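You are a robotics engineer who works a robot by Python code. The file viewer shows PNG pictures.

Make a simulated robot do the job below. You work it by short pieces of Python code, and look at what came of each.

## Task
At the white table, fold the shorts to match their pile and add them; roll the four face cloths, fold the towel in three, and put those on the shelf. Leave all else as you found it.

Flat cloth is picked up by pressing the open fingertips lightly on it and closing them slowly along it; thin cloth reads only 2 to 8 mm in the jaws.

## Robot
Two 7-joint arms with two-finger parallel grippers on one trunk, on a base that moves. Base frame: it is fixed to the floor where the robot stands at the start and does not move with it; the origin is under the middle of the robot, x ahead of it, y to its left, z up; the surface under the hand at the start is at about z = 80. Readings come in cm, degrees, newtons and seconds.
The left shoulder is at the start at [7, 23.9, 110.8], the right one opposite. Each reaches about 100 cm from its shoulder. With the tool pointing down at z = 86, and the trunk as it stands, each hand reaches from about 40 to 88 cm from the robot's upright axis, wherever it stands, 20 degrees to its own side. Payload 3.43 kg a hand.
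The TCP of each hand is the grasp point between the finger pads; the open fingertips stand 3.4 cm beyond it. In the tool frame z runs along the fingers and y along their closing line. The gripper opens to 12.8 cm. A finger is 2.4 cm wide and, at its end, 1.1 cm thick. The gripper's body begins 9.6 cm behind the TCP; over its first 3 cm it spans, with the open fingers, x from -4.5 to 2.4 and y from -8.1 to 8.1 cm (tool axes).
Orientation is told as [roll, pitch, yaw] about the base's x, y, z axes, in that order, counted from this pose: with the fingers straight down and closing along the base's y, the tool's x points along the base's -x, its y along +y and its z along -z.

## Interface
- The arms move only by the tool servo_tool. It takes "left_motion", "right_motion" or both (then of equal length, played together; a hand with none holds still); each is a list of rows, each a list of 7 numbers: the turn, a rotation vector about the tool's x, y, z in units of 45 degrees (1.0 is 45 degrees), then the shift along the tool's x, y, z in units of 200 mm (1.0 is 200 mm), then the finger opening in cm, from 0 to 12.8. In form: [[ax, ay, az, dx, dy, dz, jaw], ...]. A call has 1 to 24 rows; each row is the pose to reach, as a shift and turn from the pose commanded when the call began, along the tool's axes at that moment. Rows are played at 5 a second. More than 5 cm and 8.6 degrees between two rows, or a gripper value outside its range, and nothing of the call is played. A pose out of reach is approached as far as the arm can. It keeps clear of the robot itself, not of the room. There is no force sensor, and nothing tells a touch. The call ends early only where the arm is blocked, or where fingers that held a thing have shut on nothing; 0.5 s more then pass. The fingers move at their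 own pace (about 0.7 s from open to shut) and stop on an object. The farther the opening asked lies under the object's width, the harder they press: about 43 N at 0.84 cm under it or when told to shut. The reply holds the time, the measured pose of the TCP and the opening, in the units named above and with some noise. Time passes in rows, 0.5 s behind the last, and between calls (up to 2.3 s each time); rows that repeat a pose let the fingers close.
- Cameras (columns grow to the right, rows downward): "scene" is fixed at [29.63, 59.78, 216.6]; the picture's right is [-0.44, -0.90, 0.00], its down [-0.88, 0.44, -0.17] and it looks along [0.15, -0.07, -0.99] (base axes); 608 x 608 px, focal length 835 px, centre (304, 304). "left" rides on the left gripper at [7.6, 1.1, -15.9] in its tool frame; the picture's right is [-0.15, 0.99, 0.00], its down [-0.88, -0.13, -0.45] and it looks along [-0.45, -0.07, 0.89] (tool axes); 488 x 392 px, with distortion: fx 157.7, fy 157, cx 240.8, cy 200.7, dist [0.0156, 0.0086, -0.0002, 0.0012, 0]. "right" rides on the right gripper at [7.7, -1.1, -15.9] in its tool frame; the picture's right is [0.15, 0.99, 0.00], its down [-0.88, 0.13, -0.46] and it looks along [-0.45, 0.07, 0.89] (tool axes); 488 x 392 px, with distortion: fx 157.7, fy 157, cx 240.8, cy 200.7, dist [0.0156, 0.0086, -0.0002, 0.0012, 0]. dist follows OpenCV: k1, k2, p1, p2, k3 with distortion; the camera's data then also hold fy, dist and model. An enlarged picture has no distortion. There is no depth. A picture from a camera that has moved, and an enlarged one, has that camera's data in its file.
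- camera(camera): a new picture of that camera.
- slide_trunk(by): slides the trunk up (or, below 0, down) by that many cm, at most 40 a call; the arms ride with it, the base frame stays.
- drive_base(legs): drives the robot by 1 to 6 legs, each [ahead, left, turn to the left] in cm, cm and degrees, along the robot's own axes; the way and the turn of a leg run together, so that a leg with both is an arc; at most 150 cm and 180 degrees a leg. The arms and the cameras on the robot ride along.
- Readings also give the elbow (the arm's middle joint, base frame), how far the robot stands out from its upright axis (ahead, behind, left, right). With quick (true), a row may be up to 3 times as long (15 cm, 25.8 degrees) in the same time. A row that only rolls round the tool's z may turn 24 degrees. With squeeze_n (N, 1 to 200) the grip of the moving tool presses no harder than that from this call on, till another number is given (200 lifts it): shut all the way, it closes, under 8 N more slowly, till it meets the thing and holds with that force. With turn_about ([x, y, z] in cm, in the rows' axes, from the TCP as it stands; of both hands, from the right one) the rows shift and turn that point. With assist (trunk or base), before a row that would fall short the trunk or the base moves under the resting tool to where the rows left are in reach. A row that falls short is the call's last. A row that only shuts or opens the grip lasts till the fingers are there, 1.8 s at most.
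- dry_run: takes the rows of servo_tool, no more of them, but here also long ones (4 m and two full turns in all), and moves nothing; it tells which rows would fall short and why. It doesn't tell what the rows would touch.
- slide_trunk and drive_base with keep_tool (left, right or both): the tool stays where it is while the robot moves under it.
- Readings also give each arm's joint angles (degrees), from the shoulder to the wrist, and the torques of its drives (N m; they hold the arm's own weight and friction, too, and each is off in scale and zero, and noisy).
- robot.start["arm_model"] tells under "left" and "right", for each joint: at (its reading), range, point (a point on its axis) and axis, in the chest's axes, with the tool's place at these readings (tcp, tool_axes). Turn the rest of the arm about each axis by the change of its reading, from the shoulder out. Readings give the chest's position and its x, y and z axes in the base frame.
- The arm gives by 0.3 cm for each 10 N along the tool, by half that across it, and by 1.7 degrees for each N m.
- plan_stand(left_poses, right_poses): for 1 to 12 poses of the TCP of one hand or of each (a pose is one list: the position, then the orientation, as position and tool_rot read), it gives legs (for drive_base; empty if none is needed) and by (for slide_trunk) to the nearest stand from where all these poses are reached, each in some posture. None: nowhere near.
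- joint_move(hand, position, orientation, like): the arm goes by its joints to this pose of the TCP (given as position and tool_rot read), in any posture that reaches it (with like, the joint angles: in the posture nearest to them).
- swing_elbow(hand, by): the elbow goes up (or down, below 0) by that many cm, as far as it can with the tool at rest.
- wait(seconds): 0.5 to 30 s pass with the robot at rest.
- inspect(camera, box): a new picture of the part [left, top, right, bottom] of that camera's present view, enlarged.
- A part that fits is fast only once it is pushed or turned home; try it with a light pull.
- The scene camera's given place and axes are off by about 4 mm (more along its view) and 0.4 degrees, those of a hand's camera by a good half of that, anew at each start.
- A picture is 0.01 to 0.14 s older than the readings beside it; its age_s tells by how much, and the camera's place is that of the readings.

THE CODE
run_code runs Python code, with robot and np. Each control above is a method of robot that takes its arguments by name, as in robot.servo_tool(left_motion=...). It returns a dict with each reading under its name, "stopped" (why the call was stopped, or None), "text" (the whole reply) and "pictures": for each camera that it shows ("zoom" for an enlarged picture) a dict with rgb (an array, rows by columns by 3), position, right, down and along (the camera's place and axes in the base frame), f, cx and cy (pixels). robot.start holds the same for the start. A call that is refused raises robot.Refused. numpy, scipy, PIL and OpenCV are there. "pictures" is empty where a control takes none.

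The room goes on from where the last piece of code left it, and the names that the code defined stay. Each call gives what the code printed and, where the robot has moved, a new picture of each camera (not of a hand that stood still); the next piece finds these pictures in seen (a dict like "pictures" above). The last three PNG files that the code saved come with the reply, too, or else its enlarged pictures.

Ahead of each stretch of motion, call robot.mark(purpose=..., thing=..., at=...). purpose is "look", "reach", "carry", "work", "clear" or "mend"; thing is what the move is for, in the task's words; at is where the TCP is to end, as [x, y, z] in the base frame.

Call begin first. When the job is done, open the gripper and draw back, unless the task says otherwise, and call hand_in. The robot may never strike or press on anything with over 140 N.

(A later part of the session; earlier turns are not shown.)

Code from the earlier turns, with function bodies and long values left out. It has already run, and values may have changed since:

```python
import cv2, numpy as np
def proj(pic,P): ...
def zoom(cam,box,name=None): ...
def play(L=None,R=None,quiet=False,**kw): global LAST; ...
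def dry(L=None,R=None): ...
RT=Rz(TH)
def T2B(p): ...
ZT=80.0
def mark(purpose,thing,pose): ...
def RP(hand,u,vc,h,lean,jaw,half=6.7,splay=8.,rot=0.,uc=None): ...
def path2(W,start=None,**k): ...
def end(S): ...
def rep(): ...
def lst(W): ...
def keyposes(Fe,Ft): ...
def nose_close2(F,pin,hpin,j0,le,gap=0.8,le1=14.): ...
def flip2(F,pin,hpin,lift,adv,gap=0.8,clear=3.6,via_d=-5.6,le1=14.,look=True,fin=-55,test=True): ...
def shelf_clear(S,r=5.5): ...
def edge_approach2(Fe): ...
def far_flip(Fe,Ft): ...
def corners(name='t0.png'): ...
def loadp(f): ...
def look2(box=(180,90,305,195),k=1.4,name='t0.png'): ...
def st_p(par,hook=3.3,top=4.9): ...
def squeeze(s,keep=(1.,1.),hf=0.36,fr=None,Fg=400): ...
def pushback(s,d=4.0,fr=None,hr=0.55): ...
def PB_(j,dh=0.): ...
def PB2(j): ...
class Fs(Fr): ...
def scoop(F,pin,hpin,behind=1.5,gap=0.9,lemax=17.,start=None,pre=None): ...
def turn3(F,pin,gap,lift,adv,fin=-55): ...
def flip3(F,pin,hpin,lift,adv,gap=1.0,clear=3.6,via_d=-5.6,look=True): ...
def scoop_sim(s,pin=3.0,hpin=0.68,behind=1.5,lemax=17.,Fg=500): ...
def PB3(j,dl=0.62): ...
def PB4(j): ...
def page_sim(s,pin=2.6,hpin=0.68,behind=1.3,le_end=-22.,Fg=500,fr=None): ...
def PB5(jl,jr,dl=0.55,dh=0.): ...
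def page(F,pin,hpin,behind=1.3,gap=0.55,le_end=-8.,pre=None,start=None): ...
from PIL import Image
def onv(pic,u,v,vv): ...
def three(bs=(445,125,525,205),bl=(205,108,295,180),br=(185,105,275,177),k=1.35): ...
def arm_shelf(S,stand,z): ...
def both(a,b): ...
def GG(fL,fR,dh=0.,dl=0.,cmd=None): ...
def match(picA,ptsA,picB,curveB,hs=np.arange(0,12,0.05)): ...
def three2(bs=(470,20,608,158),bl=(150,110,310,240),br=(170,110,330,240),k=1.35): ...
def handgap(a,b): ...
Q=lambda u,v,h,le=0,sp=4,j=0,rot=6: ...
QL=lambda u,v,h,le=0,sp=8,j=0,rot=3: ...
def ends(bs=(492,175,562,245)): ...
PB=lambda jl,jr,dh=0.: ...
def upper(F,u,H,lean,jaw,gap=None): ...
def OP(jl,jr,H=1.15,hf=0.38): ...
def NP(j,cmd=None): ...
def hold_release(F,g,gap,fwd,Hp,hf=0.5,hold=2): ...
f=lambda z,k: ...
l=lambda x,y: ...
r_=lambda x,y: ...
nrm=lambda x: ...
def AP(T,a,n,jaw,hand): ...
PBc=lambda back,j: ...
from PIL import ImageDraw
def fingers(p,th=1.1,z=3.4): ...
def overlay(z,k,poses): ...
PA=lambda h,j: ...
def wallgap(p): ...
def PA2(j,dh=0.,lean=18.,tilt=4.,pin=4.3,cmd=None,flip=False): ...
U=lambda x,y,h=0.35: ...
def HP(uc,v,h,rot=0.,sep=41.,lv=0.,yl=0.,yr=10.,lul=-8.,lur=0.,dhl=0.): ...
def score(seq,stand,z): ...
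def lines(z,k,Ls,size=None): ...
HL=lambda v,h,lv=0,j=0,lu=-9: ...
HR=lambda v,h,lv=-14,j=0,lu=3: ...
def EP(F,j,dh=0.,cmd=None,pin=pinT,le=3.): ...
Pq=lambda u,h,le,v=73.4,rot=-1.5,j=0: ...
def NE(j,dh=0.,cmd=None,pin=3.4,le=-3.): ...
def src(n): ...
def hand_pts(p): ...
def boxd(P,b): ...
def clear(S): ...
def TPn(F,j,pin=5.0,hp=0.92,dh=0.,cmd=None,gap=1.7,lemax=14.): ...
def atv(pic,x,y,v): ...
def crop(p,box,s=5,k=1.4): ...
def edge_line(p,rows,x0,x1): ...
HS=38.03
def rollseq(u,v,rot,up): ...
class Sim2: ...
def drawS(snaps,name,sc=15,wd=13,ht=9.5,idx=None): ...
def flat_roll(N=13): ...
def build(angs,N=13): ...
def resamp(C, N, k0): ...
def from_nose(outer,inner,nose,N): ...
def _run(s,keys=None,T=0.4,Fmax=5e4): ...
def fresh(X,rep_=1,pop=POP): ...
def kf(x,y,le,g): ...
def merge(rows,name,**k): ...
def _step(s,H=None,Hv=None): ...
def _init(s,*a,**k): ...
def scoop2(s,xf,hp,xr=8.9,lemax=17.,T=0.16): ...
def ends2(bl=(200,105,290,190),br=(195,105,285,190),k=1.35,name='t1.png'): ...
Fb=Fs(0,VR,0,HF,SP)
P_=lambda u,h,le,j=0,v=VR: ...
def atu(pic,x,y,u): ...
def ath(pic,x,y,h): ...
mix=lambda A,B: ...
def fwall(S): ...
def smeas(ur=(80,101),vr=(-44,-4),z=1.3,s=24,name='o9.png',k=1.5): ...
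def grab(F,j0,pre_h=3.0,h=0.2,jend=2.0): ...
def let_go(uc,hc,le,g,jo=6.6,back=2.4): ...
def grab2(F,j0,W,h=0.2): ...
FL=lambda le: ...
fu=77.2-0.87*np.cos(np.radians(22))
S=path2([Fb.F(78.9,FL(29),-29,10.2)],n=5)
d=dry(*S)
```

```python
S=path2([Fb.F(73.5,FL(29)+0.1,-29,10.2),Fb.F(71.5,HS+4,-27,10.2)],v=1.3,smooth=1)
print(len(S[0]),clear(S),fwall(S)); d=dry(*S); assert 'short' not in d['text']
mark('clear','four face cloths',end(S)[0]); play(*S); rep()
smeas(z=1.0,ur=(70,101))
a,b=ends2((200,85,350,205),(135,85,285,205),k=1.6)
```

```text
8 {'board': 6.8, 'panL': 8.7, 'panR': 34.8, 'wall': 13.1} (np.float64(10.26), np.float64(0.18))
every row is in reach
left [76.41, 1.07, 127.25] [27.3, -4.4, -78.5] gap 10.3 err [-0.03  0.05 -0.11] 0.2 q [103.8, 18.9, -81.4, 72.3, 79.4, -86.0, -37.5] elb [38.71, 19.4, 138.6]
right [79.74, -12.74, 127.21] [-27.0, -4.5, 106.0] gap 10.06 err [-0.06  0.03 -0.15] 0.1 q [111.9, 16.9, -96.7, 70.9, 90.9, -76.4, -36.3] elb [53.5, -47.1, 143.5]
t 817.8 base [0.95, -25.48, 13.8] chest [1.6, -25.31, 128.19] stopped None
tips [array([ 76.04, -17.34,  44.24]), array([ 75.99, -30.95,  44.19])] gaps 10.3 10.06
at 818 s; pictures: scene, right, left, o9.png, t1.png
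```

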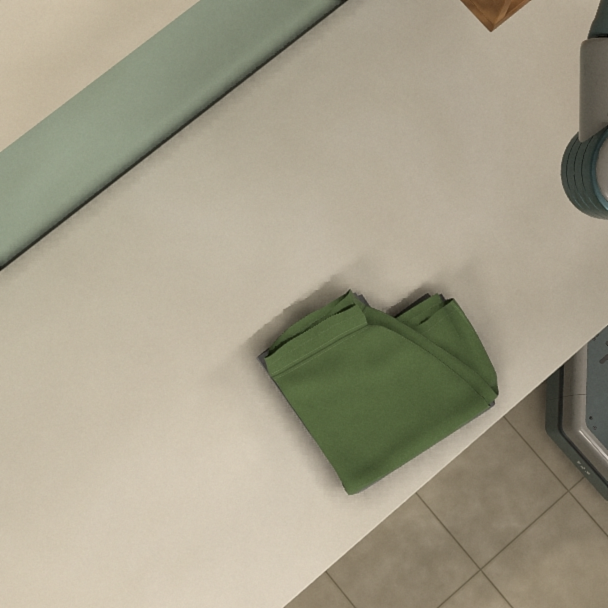

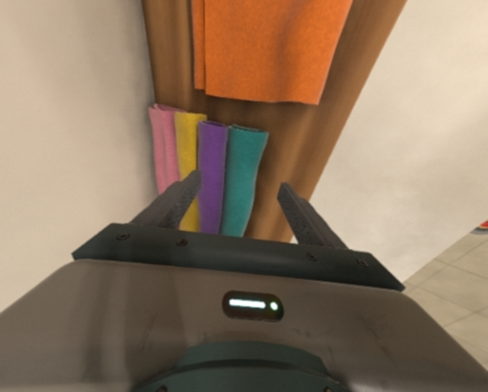

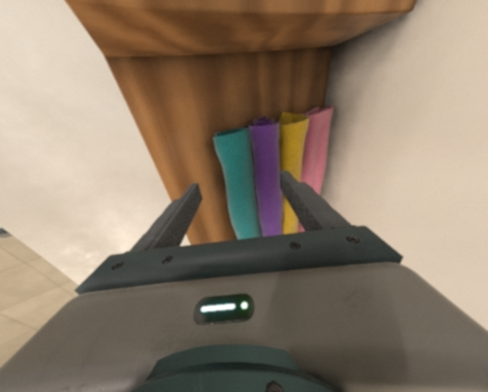

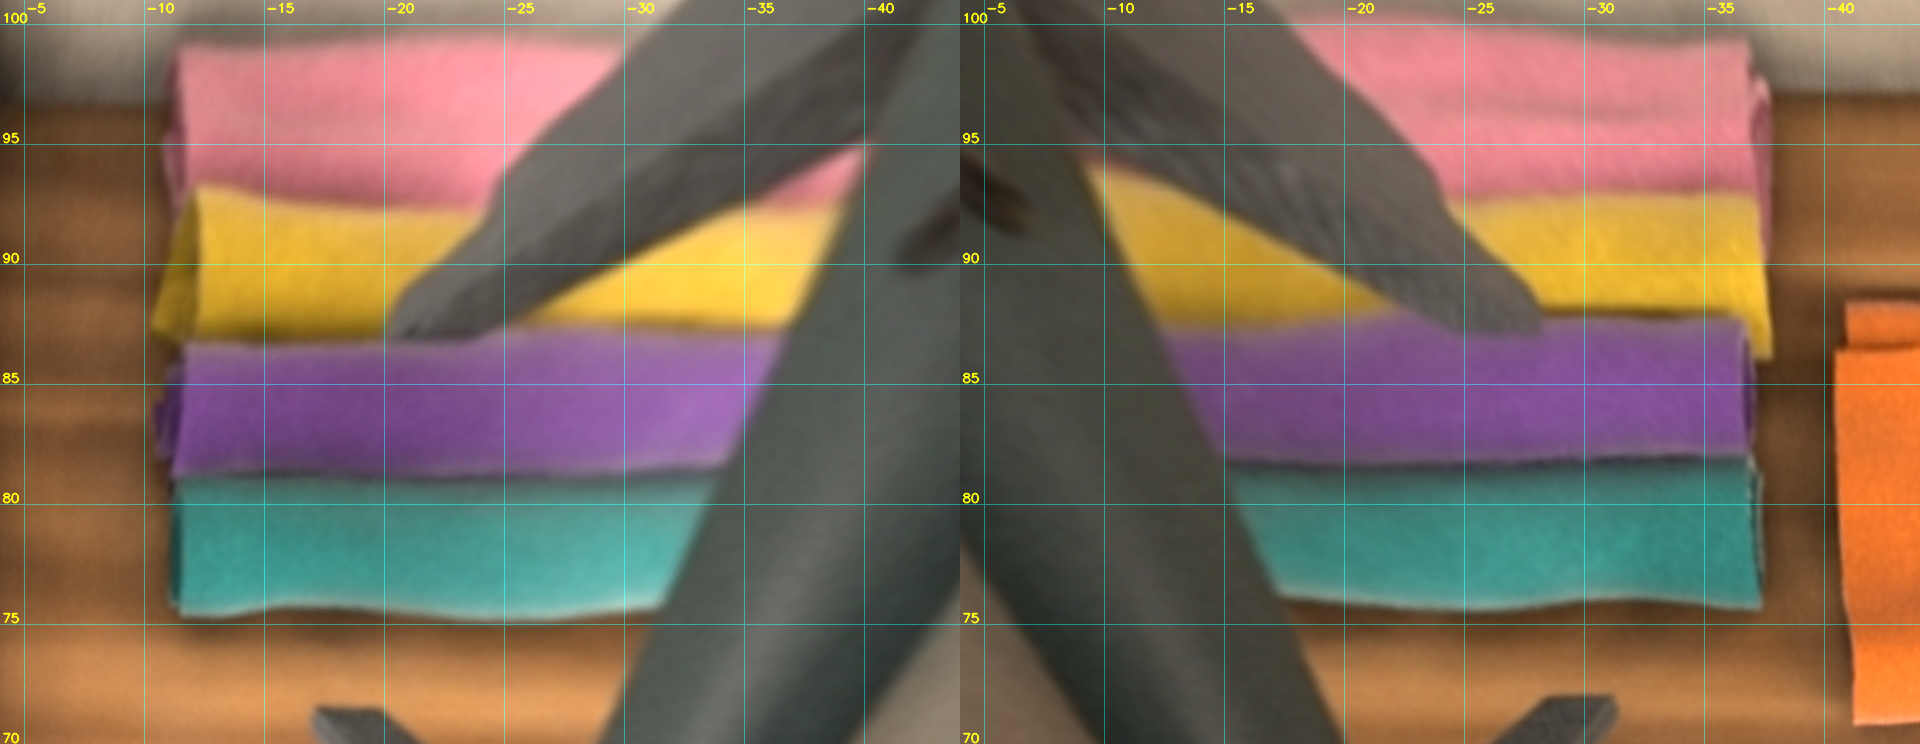

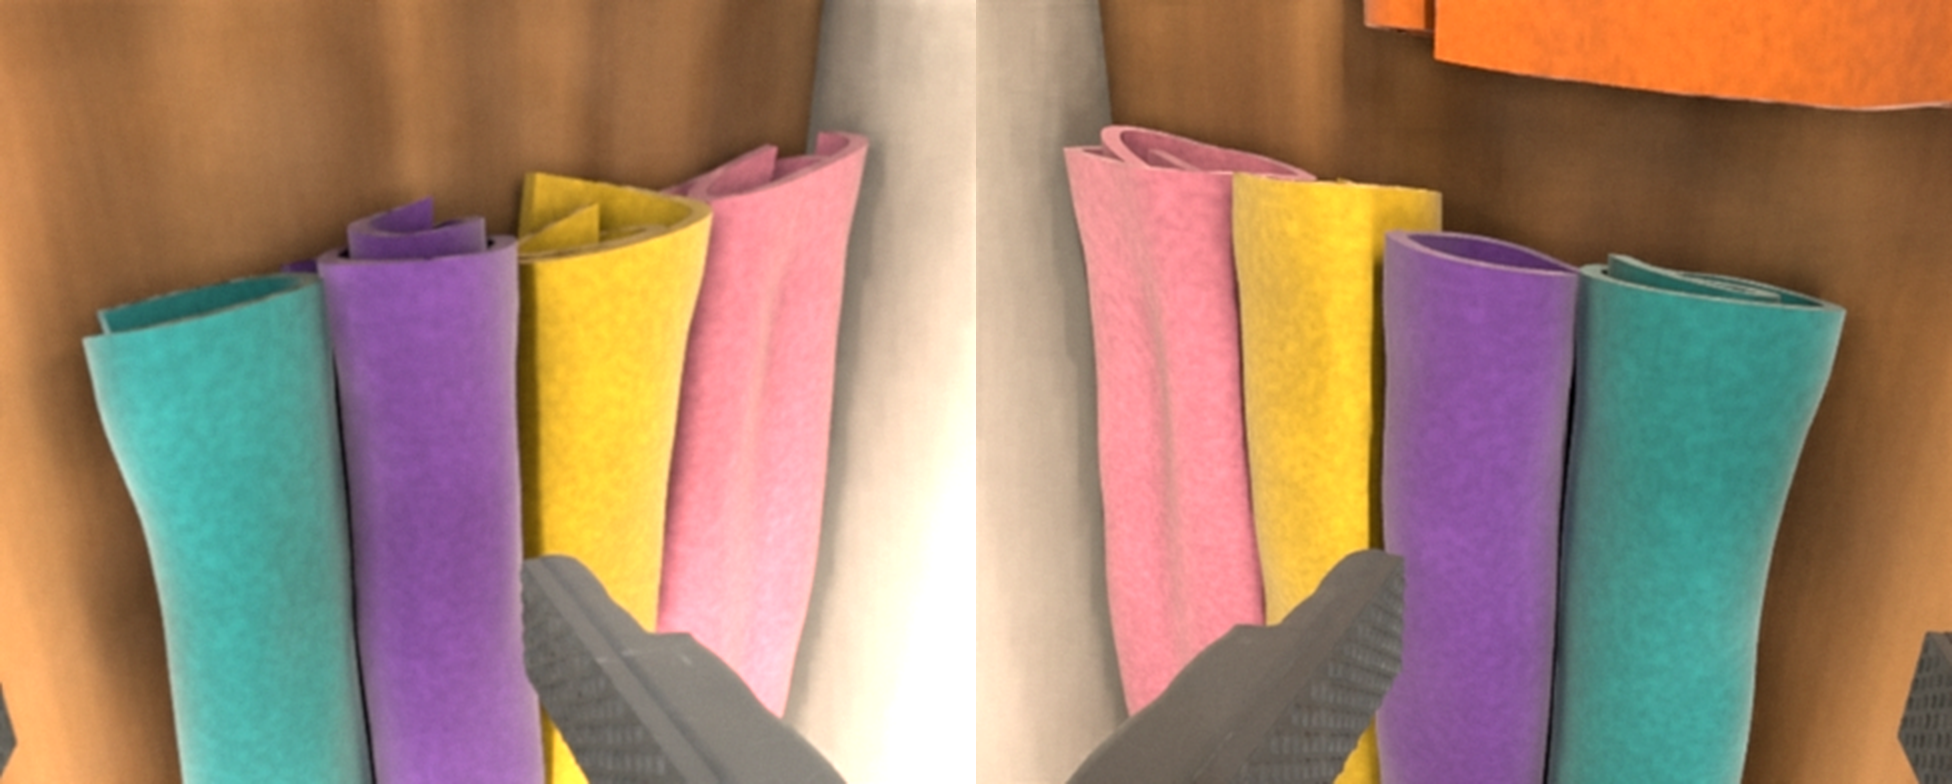

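```python
WL=[RP('left',76,-13,HS+12,-27,10.2,half=0,splay=8),RP('left',78,-7.5,HS+13,-28,10.2,half=0,splay=10)]
WR=[RP('right',76,-38,HS+8,-27,10.2,half=0,splay=8),RP('right',78,-45,HS+8,-28,10.2,half=0,splay=10)]
S=path2(list(zip(WL,WR)),n=7,smooth=2)
print(len(S[0]),clear(S)); d=dry(*S); assert 'short' not in d['text']
mark('look','four face cloths',end(S)[0]); play(*S); rep()
```

```text
7 {'board': 10.7, 'panL': 7.6, 'panR': 22.0, 'wall': 17.2}
every row is in reach
left [75.93, 11.46, 133.87] [28.3, -8.8, -80.9] gap 10.3 err [ 0.04  0.08 -0.12] 0.1 q [106.7, 26.4, -76.8, 65.0, 85.0, -86.7, -52.7] elb [35.2, 24.1, 140.4]
right [85.0, -26.19, 128.84] [-28.4, -8.8, 108.5] gap 10.06 err [-0.05  0.01 -0.15] 0.1 q [110.3, 31.2, -92.9, 70.6, 93.8, -74.8, -52.0] elb [52.9, -57.5, 141.5]
t 819.8 base [0.95, -25.48, 13.8] chest [1.61, -25.34, 128.24] stopped None
tips [array([78.05, -7.43, 50.91]), array([ 77.96, -44.98,  45.88])] gaps 10.3 10.06
at 820 s; pictures: scene, right, left
```

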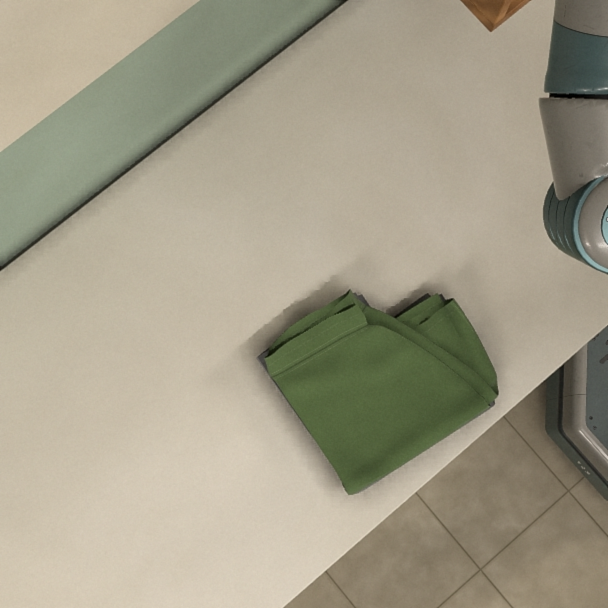

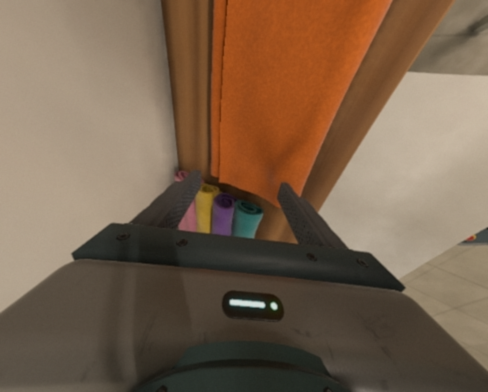

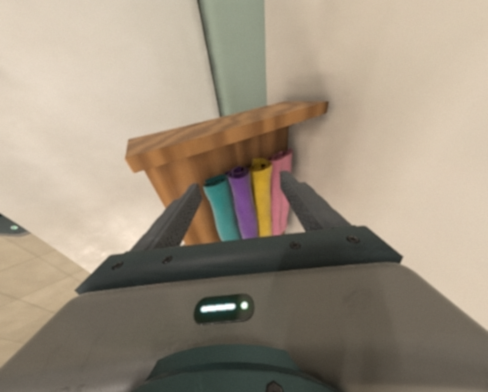

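```python
zl=zoom('left',(198,130,298,210)); zr=zoom('right',(170,155,270,235))
def endview(p,v,s=60,ur=(73,99),hr=(-0.5,5.5),k=2.0):
    U,Hh=np.meshgrid(np.arange(ur[0],ur[1],1/s),np.arange(hr[1],hr[0],-1/s))
    P=np.stack([U,np.full_like(U,v),ZT+HS+Hh],-1).reshape(-1,3); o=T2B([0,0,0]); Pb=P@RT.T+o
    q=proj(p,Pb).reshape(U.shape+(2,)).astype(np.float32)
    import cv2
    im=np.clip(cv2.remap(p['rgb'],q[...,0]-0.5,q[...,1]-0.5,cv2.INTER_CUBIC).astype(float)*k,0,255).astype(np.uint8); I=Image.fromarray(im); dr=ImageDraw.Draw(I)
    for u in range(int(ur[0])+1,int(ur[1])): dr.text(((u-ur[0])*s,0),str(u),fill='white'); dr.line([((u-ur[0])*s,10),((u-ur[0])*s,20)],fill='white')
    for h in range(0,6): dr.line([(0,(hr[1]-h)*s),(15,(hr[1]-h)*s)],fill='white'); dr.text((18,(hr[1]-h)*s-5),str(h),fill='white')
    return np.array(I)
Image.fromarray(np.vstack([endview(zl,-11.4),endview(zr,-37.1)])).save('e1.png')
Image.fromarray(np.hstack([np.array(f(zl,1.9)),np.array(f(zr,1.9))])).save('t1.png')
```

```text
at 820 s; pictures: e1.png, t1.png
```

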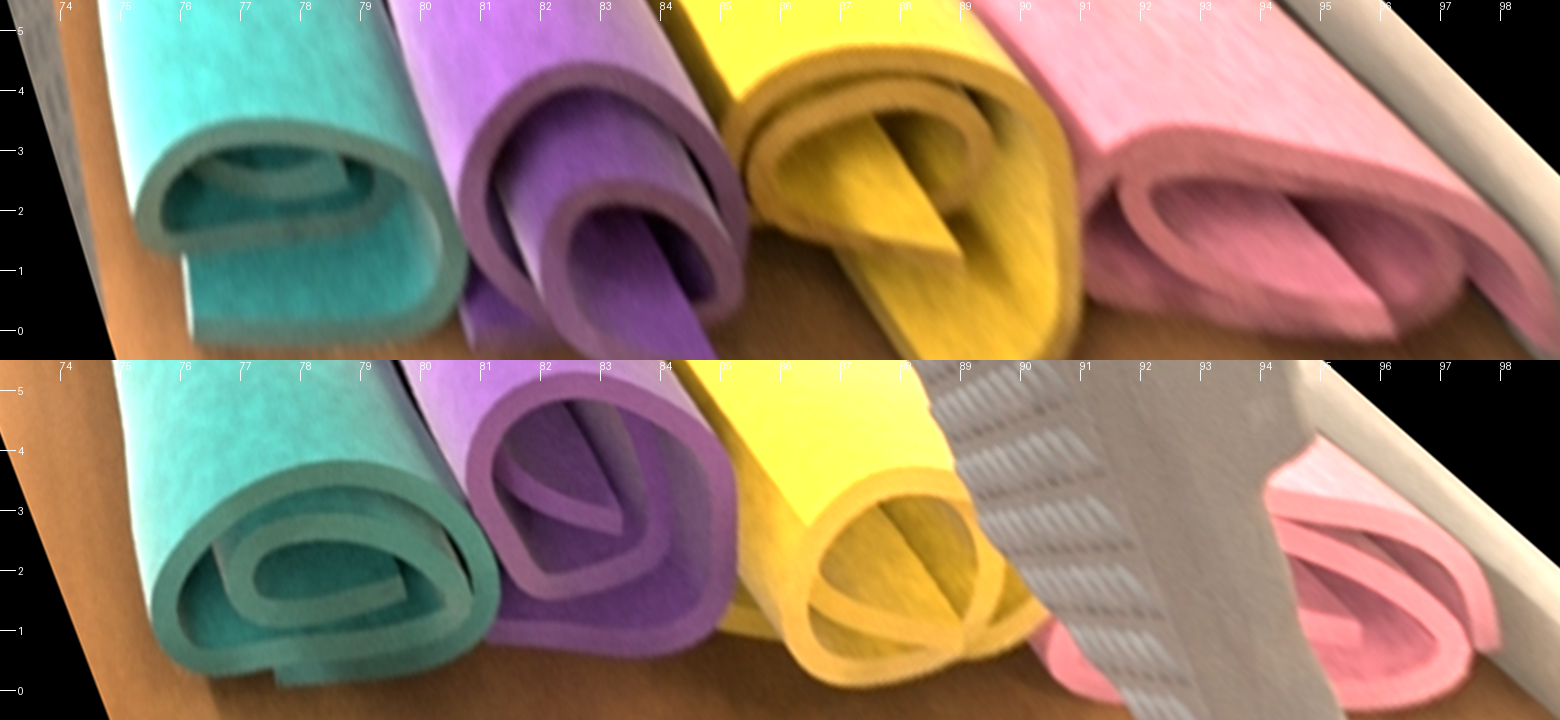

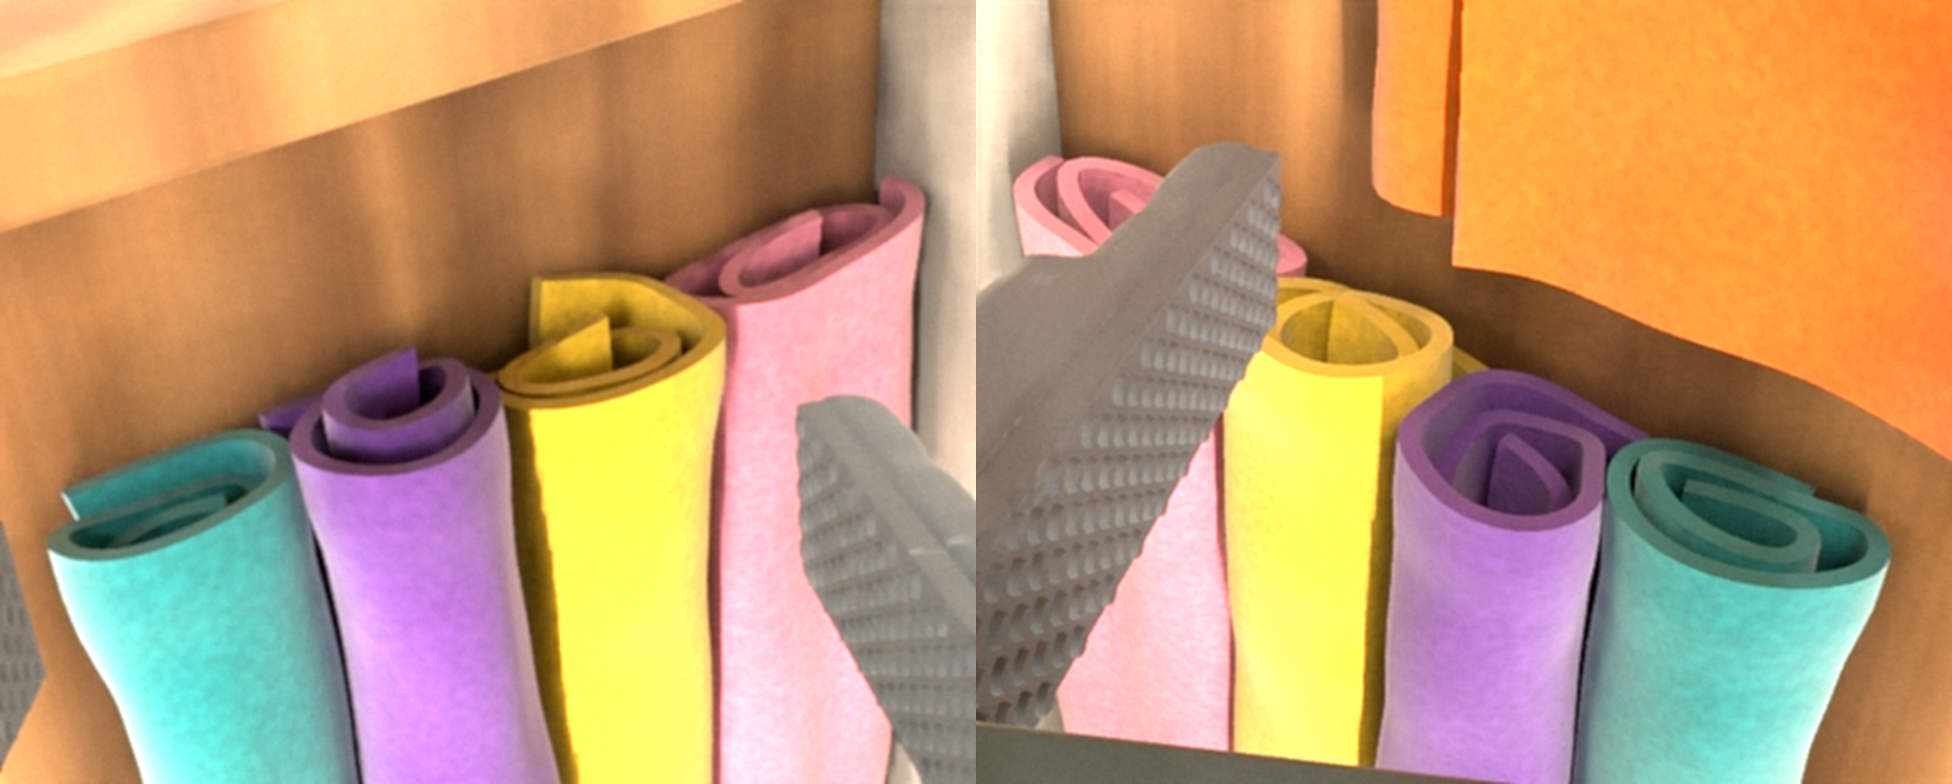

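```python
W=[(RP('left',56,-7.5,HS+13,-20,10.2,half=0,splay=8),RP('right',56,-45,HS+10,-20,10.2,half=0,splay=8))]
S=path2(W,v=3.5)
print(len(S[0]),clear(S)); d=dry(*S); assert 'short' not in d['text']
mark('clear','shelf',end(S)[0]); play(*S); rep()
zl=zoom('left',(250,90,400,240)); zr=zoom('right',(60,10,250,240)); zs=zoom('scene',(240,265,520,515))
Wd=Image.new('RGB',(1900,640)); 
Wd.paste(f(zl,1.5).resize((640,514)),(0,0)); Wd.paste(f(zr,1.5).resize((640,514)),(645,0)); Wd.paste(Image.fromarray(np.clip(zs['rgb']*1.3,0,255).astype(np.uint8)),(1290,0)); Wd.save('fin.png')
```

```text
7 {'board': 12.2, 'panL': 8.1, 'panR': 22.5, 'wall': 19.8}
every row is in reach
left [54.9, 6.18, 134.1] [20.3, -7.3, -78.7] gap 10.3 err [-0.05  0.02 -0.09] 0.4 q [111.2, 40.2, -73.8, 104.5, 98.2, -99.1, -23.9] elb [27.4, 31.5, 141.5]
right [63.98, -31.26, 131.1] [-20.6, -7.7, 106.7] gap 10.06 err [-0.07 -0.06 -0.09] 0.5 q [121.1, 45.3, -92.1, 107.9, 102.5, -85.5, -27.6] elb [47.1, -68.0, 144.8]
t 821.8 base [0.95, -25.48, 13.8] chest [1.41, -25.41, 128.11] stopped None
tips [array([55.96, -7.45, 50.94]), array([ 55.93, -45.03,  47.95])] gaps 10.3 10.06
at 822 s; pictures: scene, right, left, fin.png
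```

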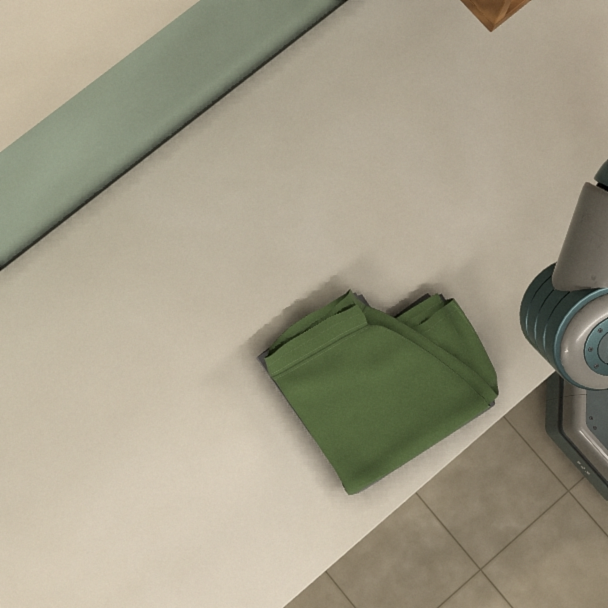

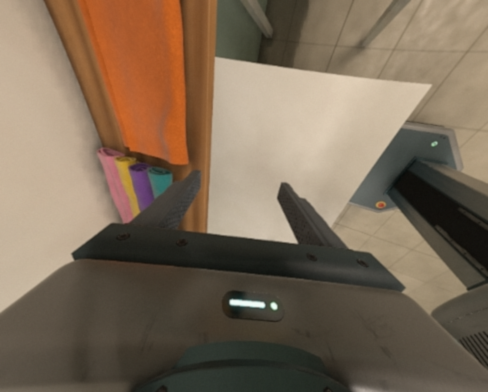

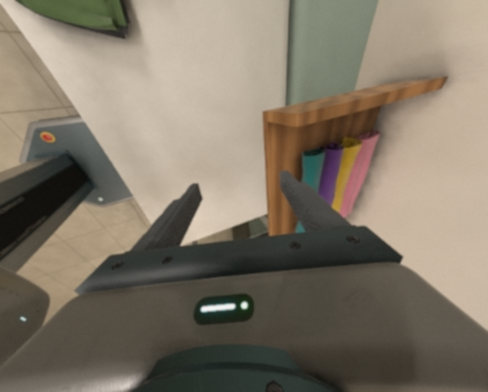

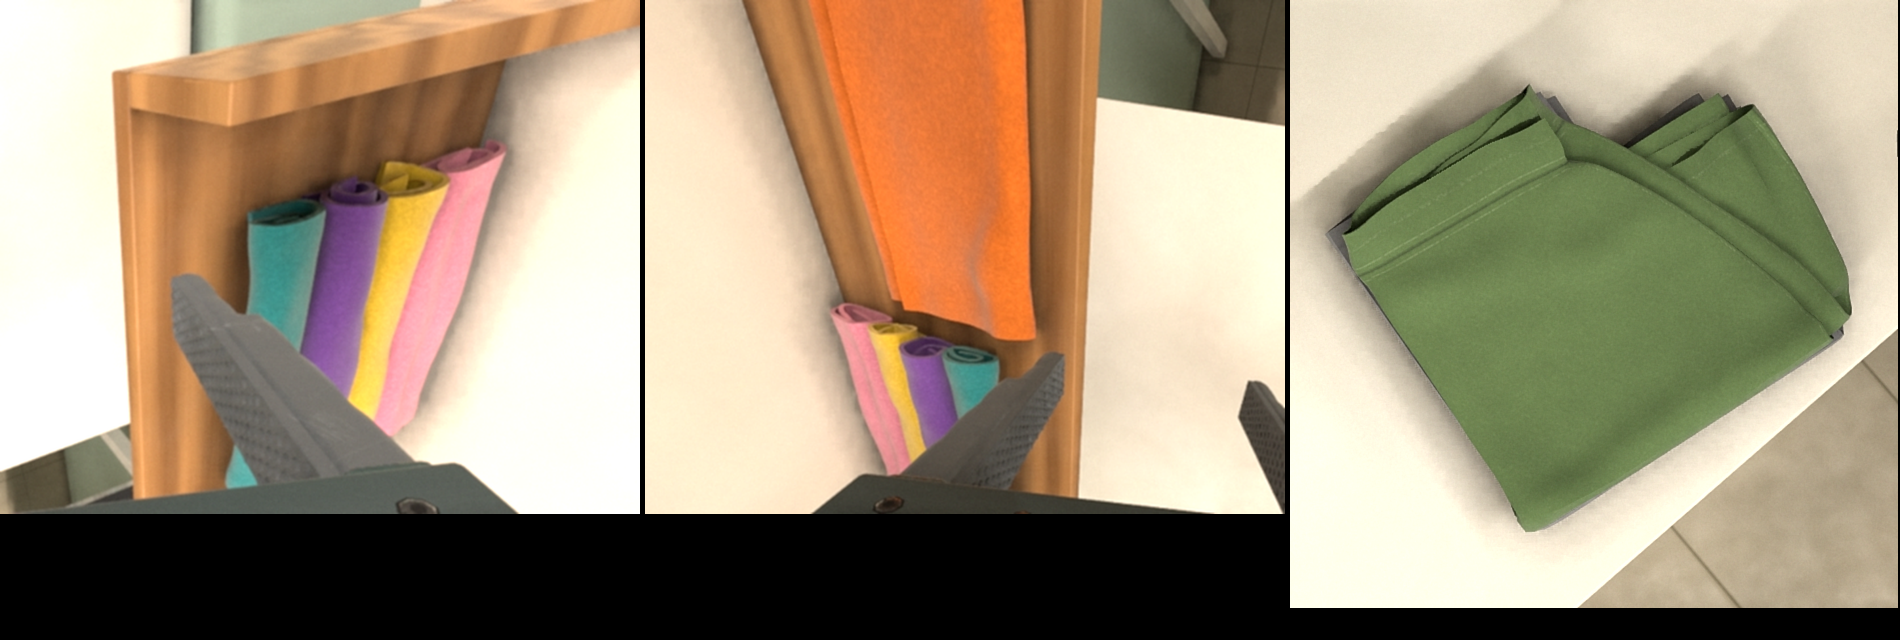

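Request:
hand_in()

```text
Handed in.
```

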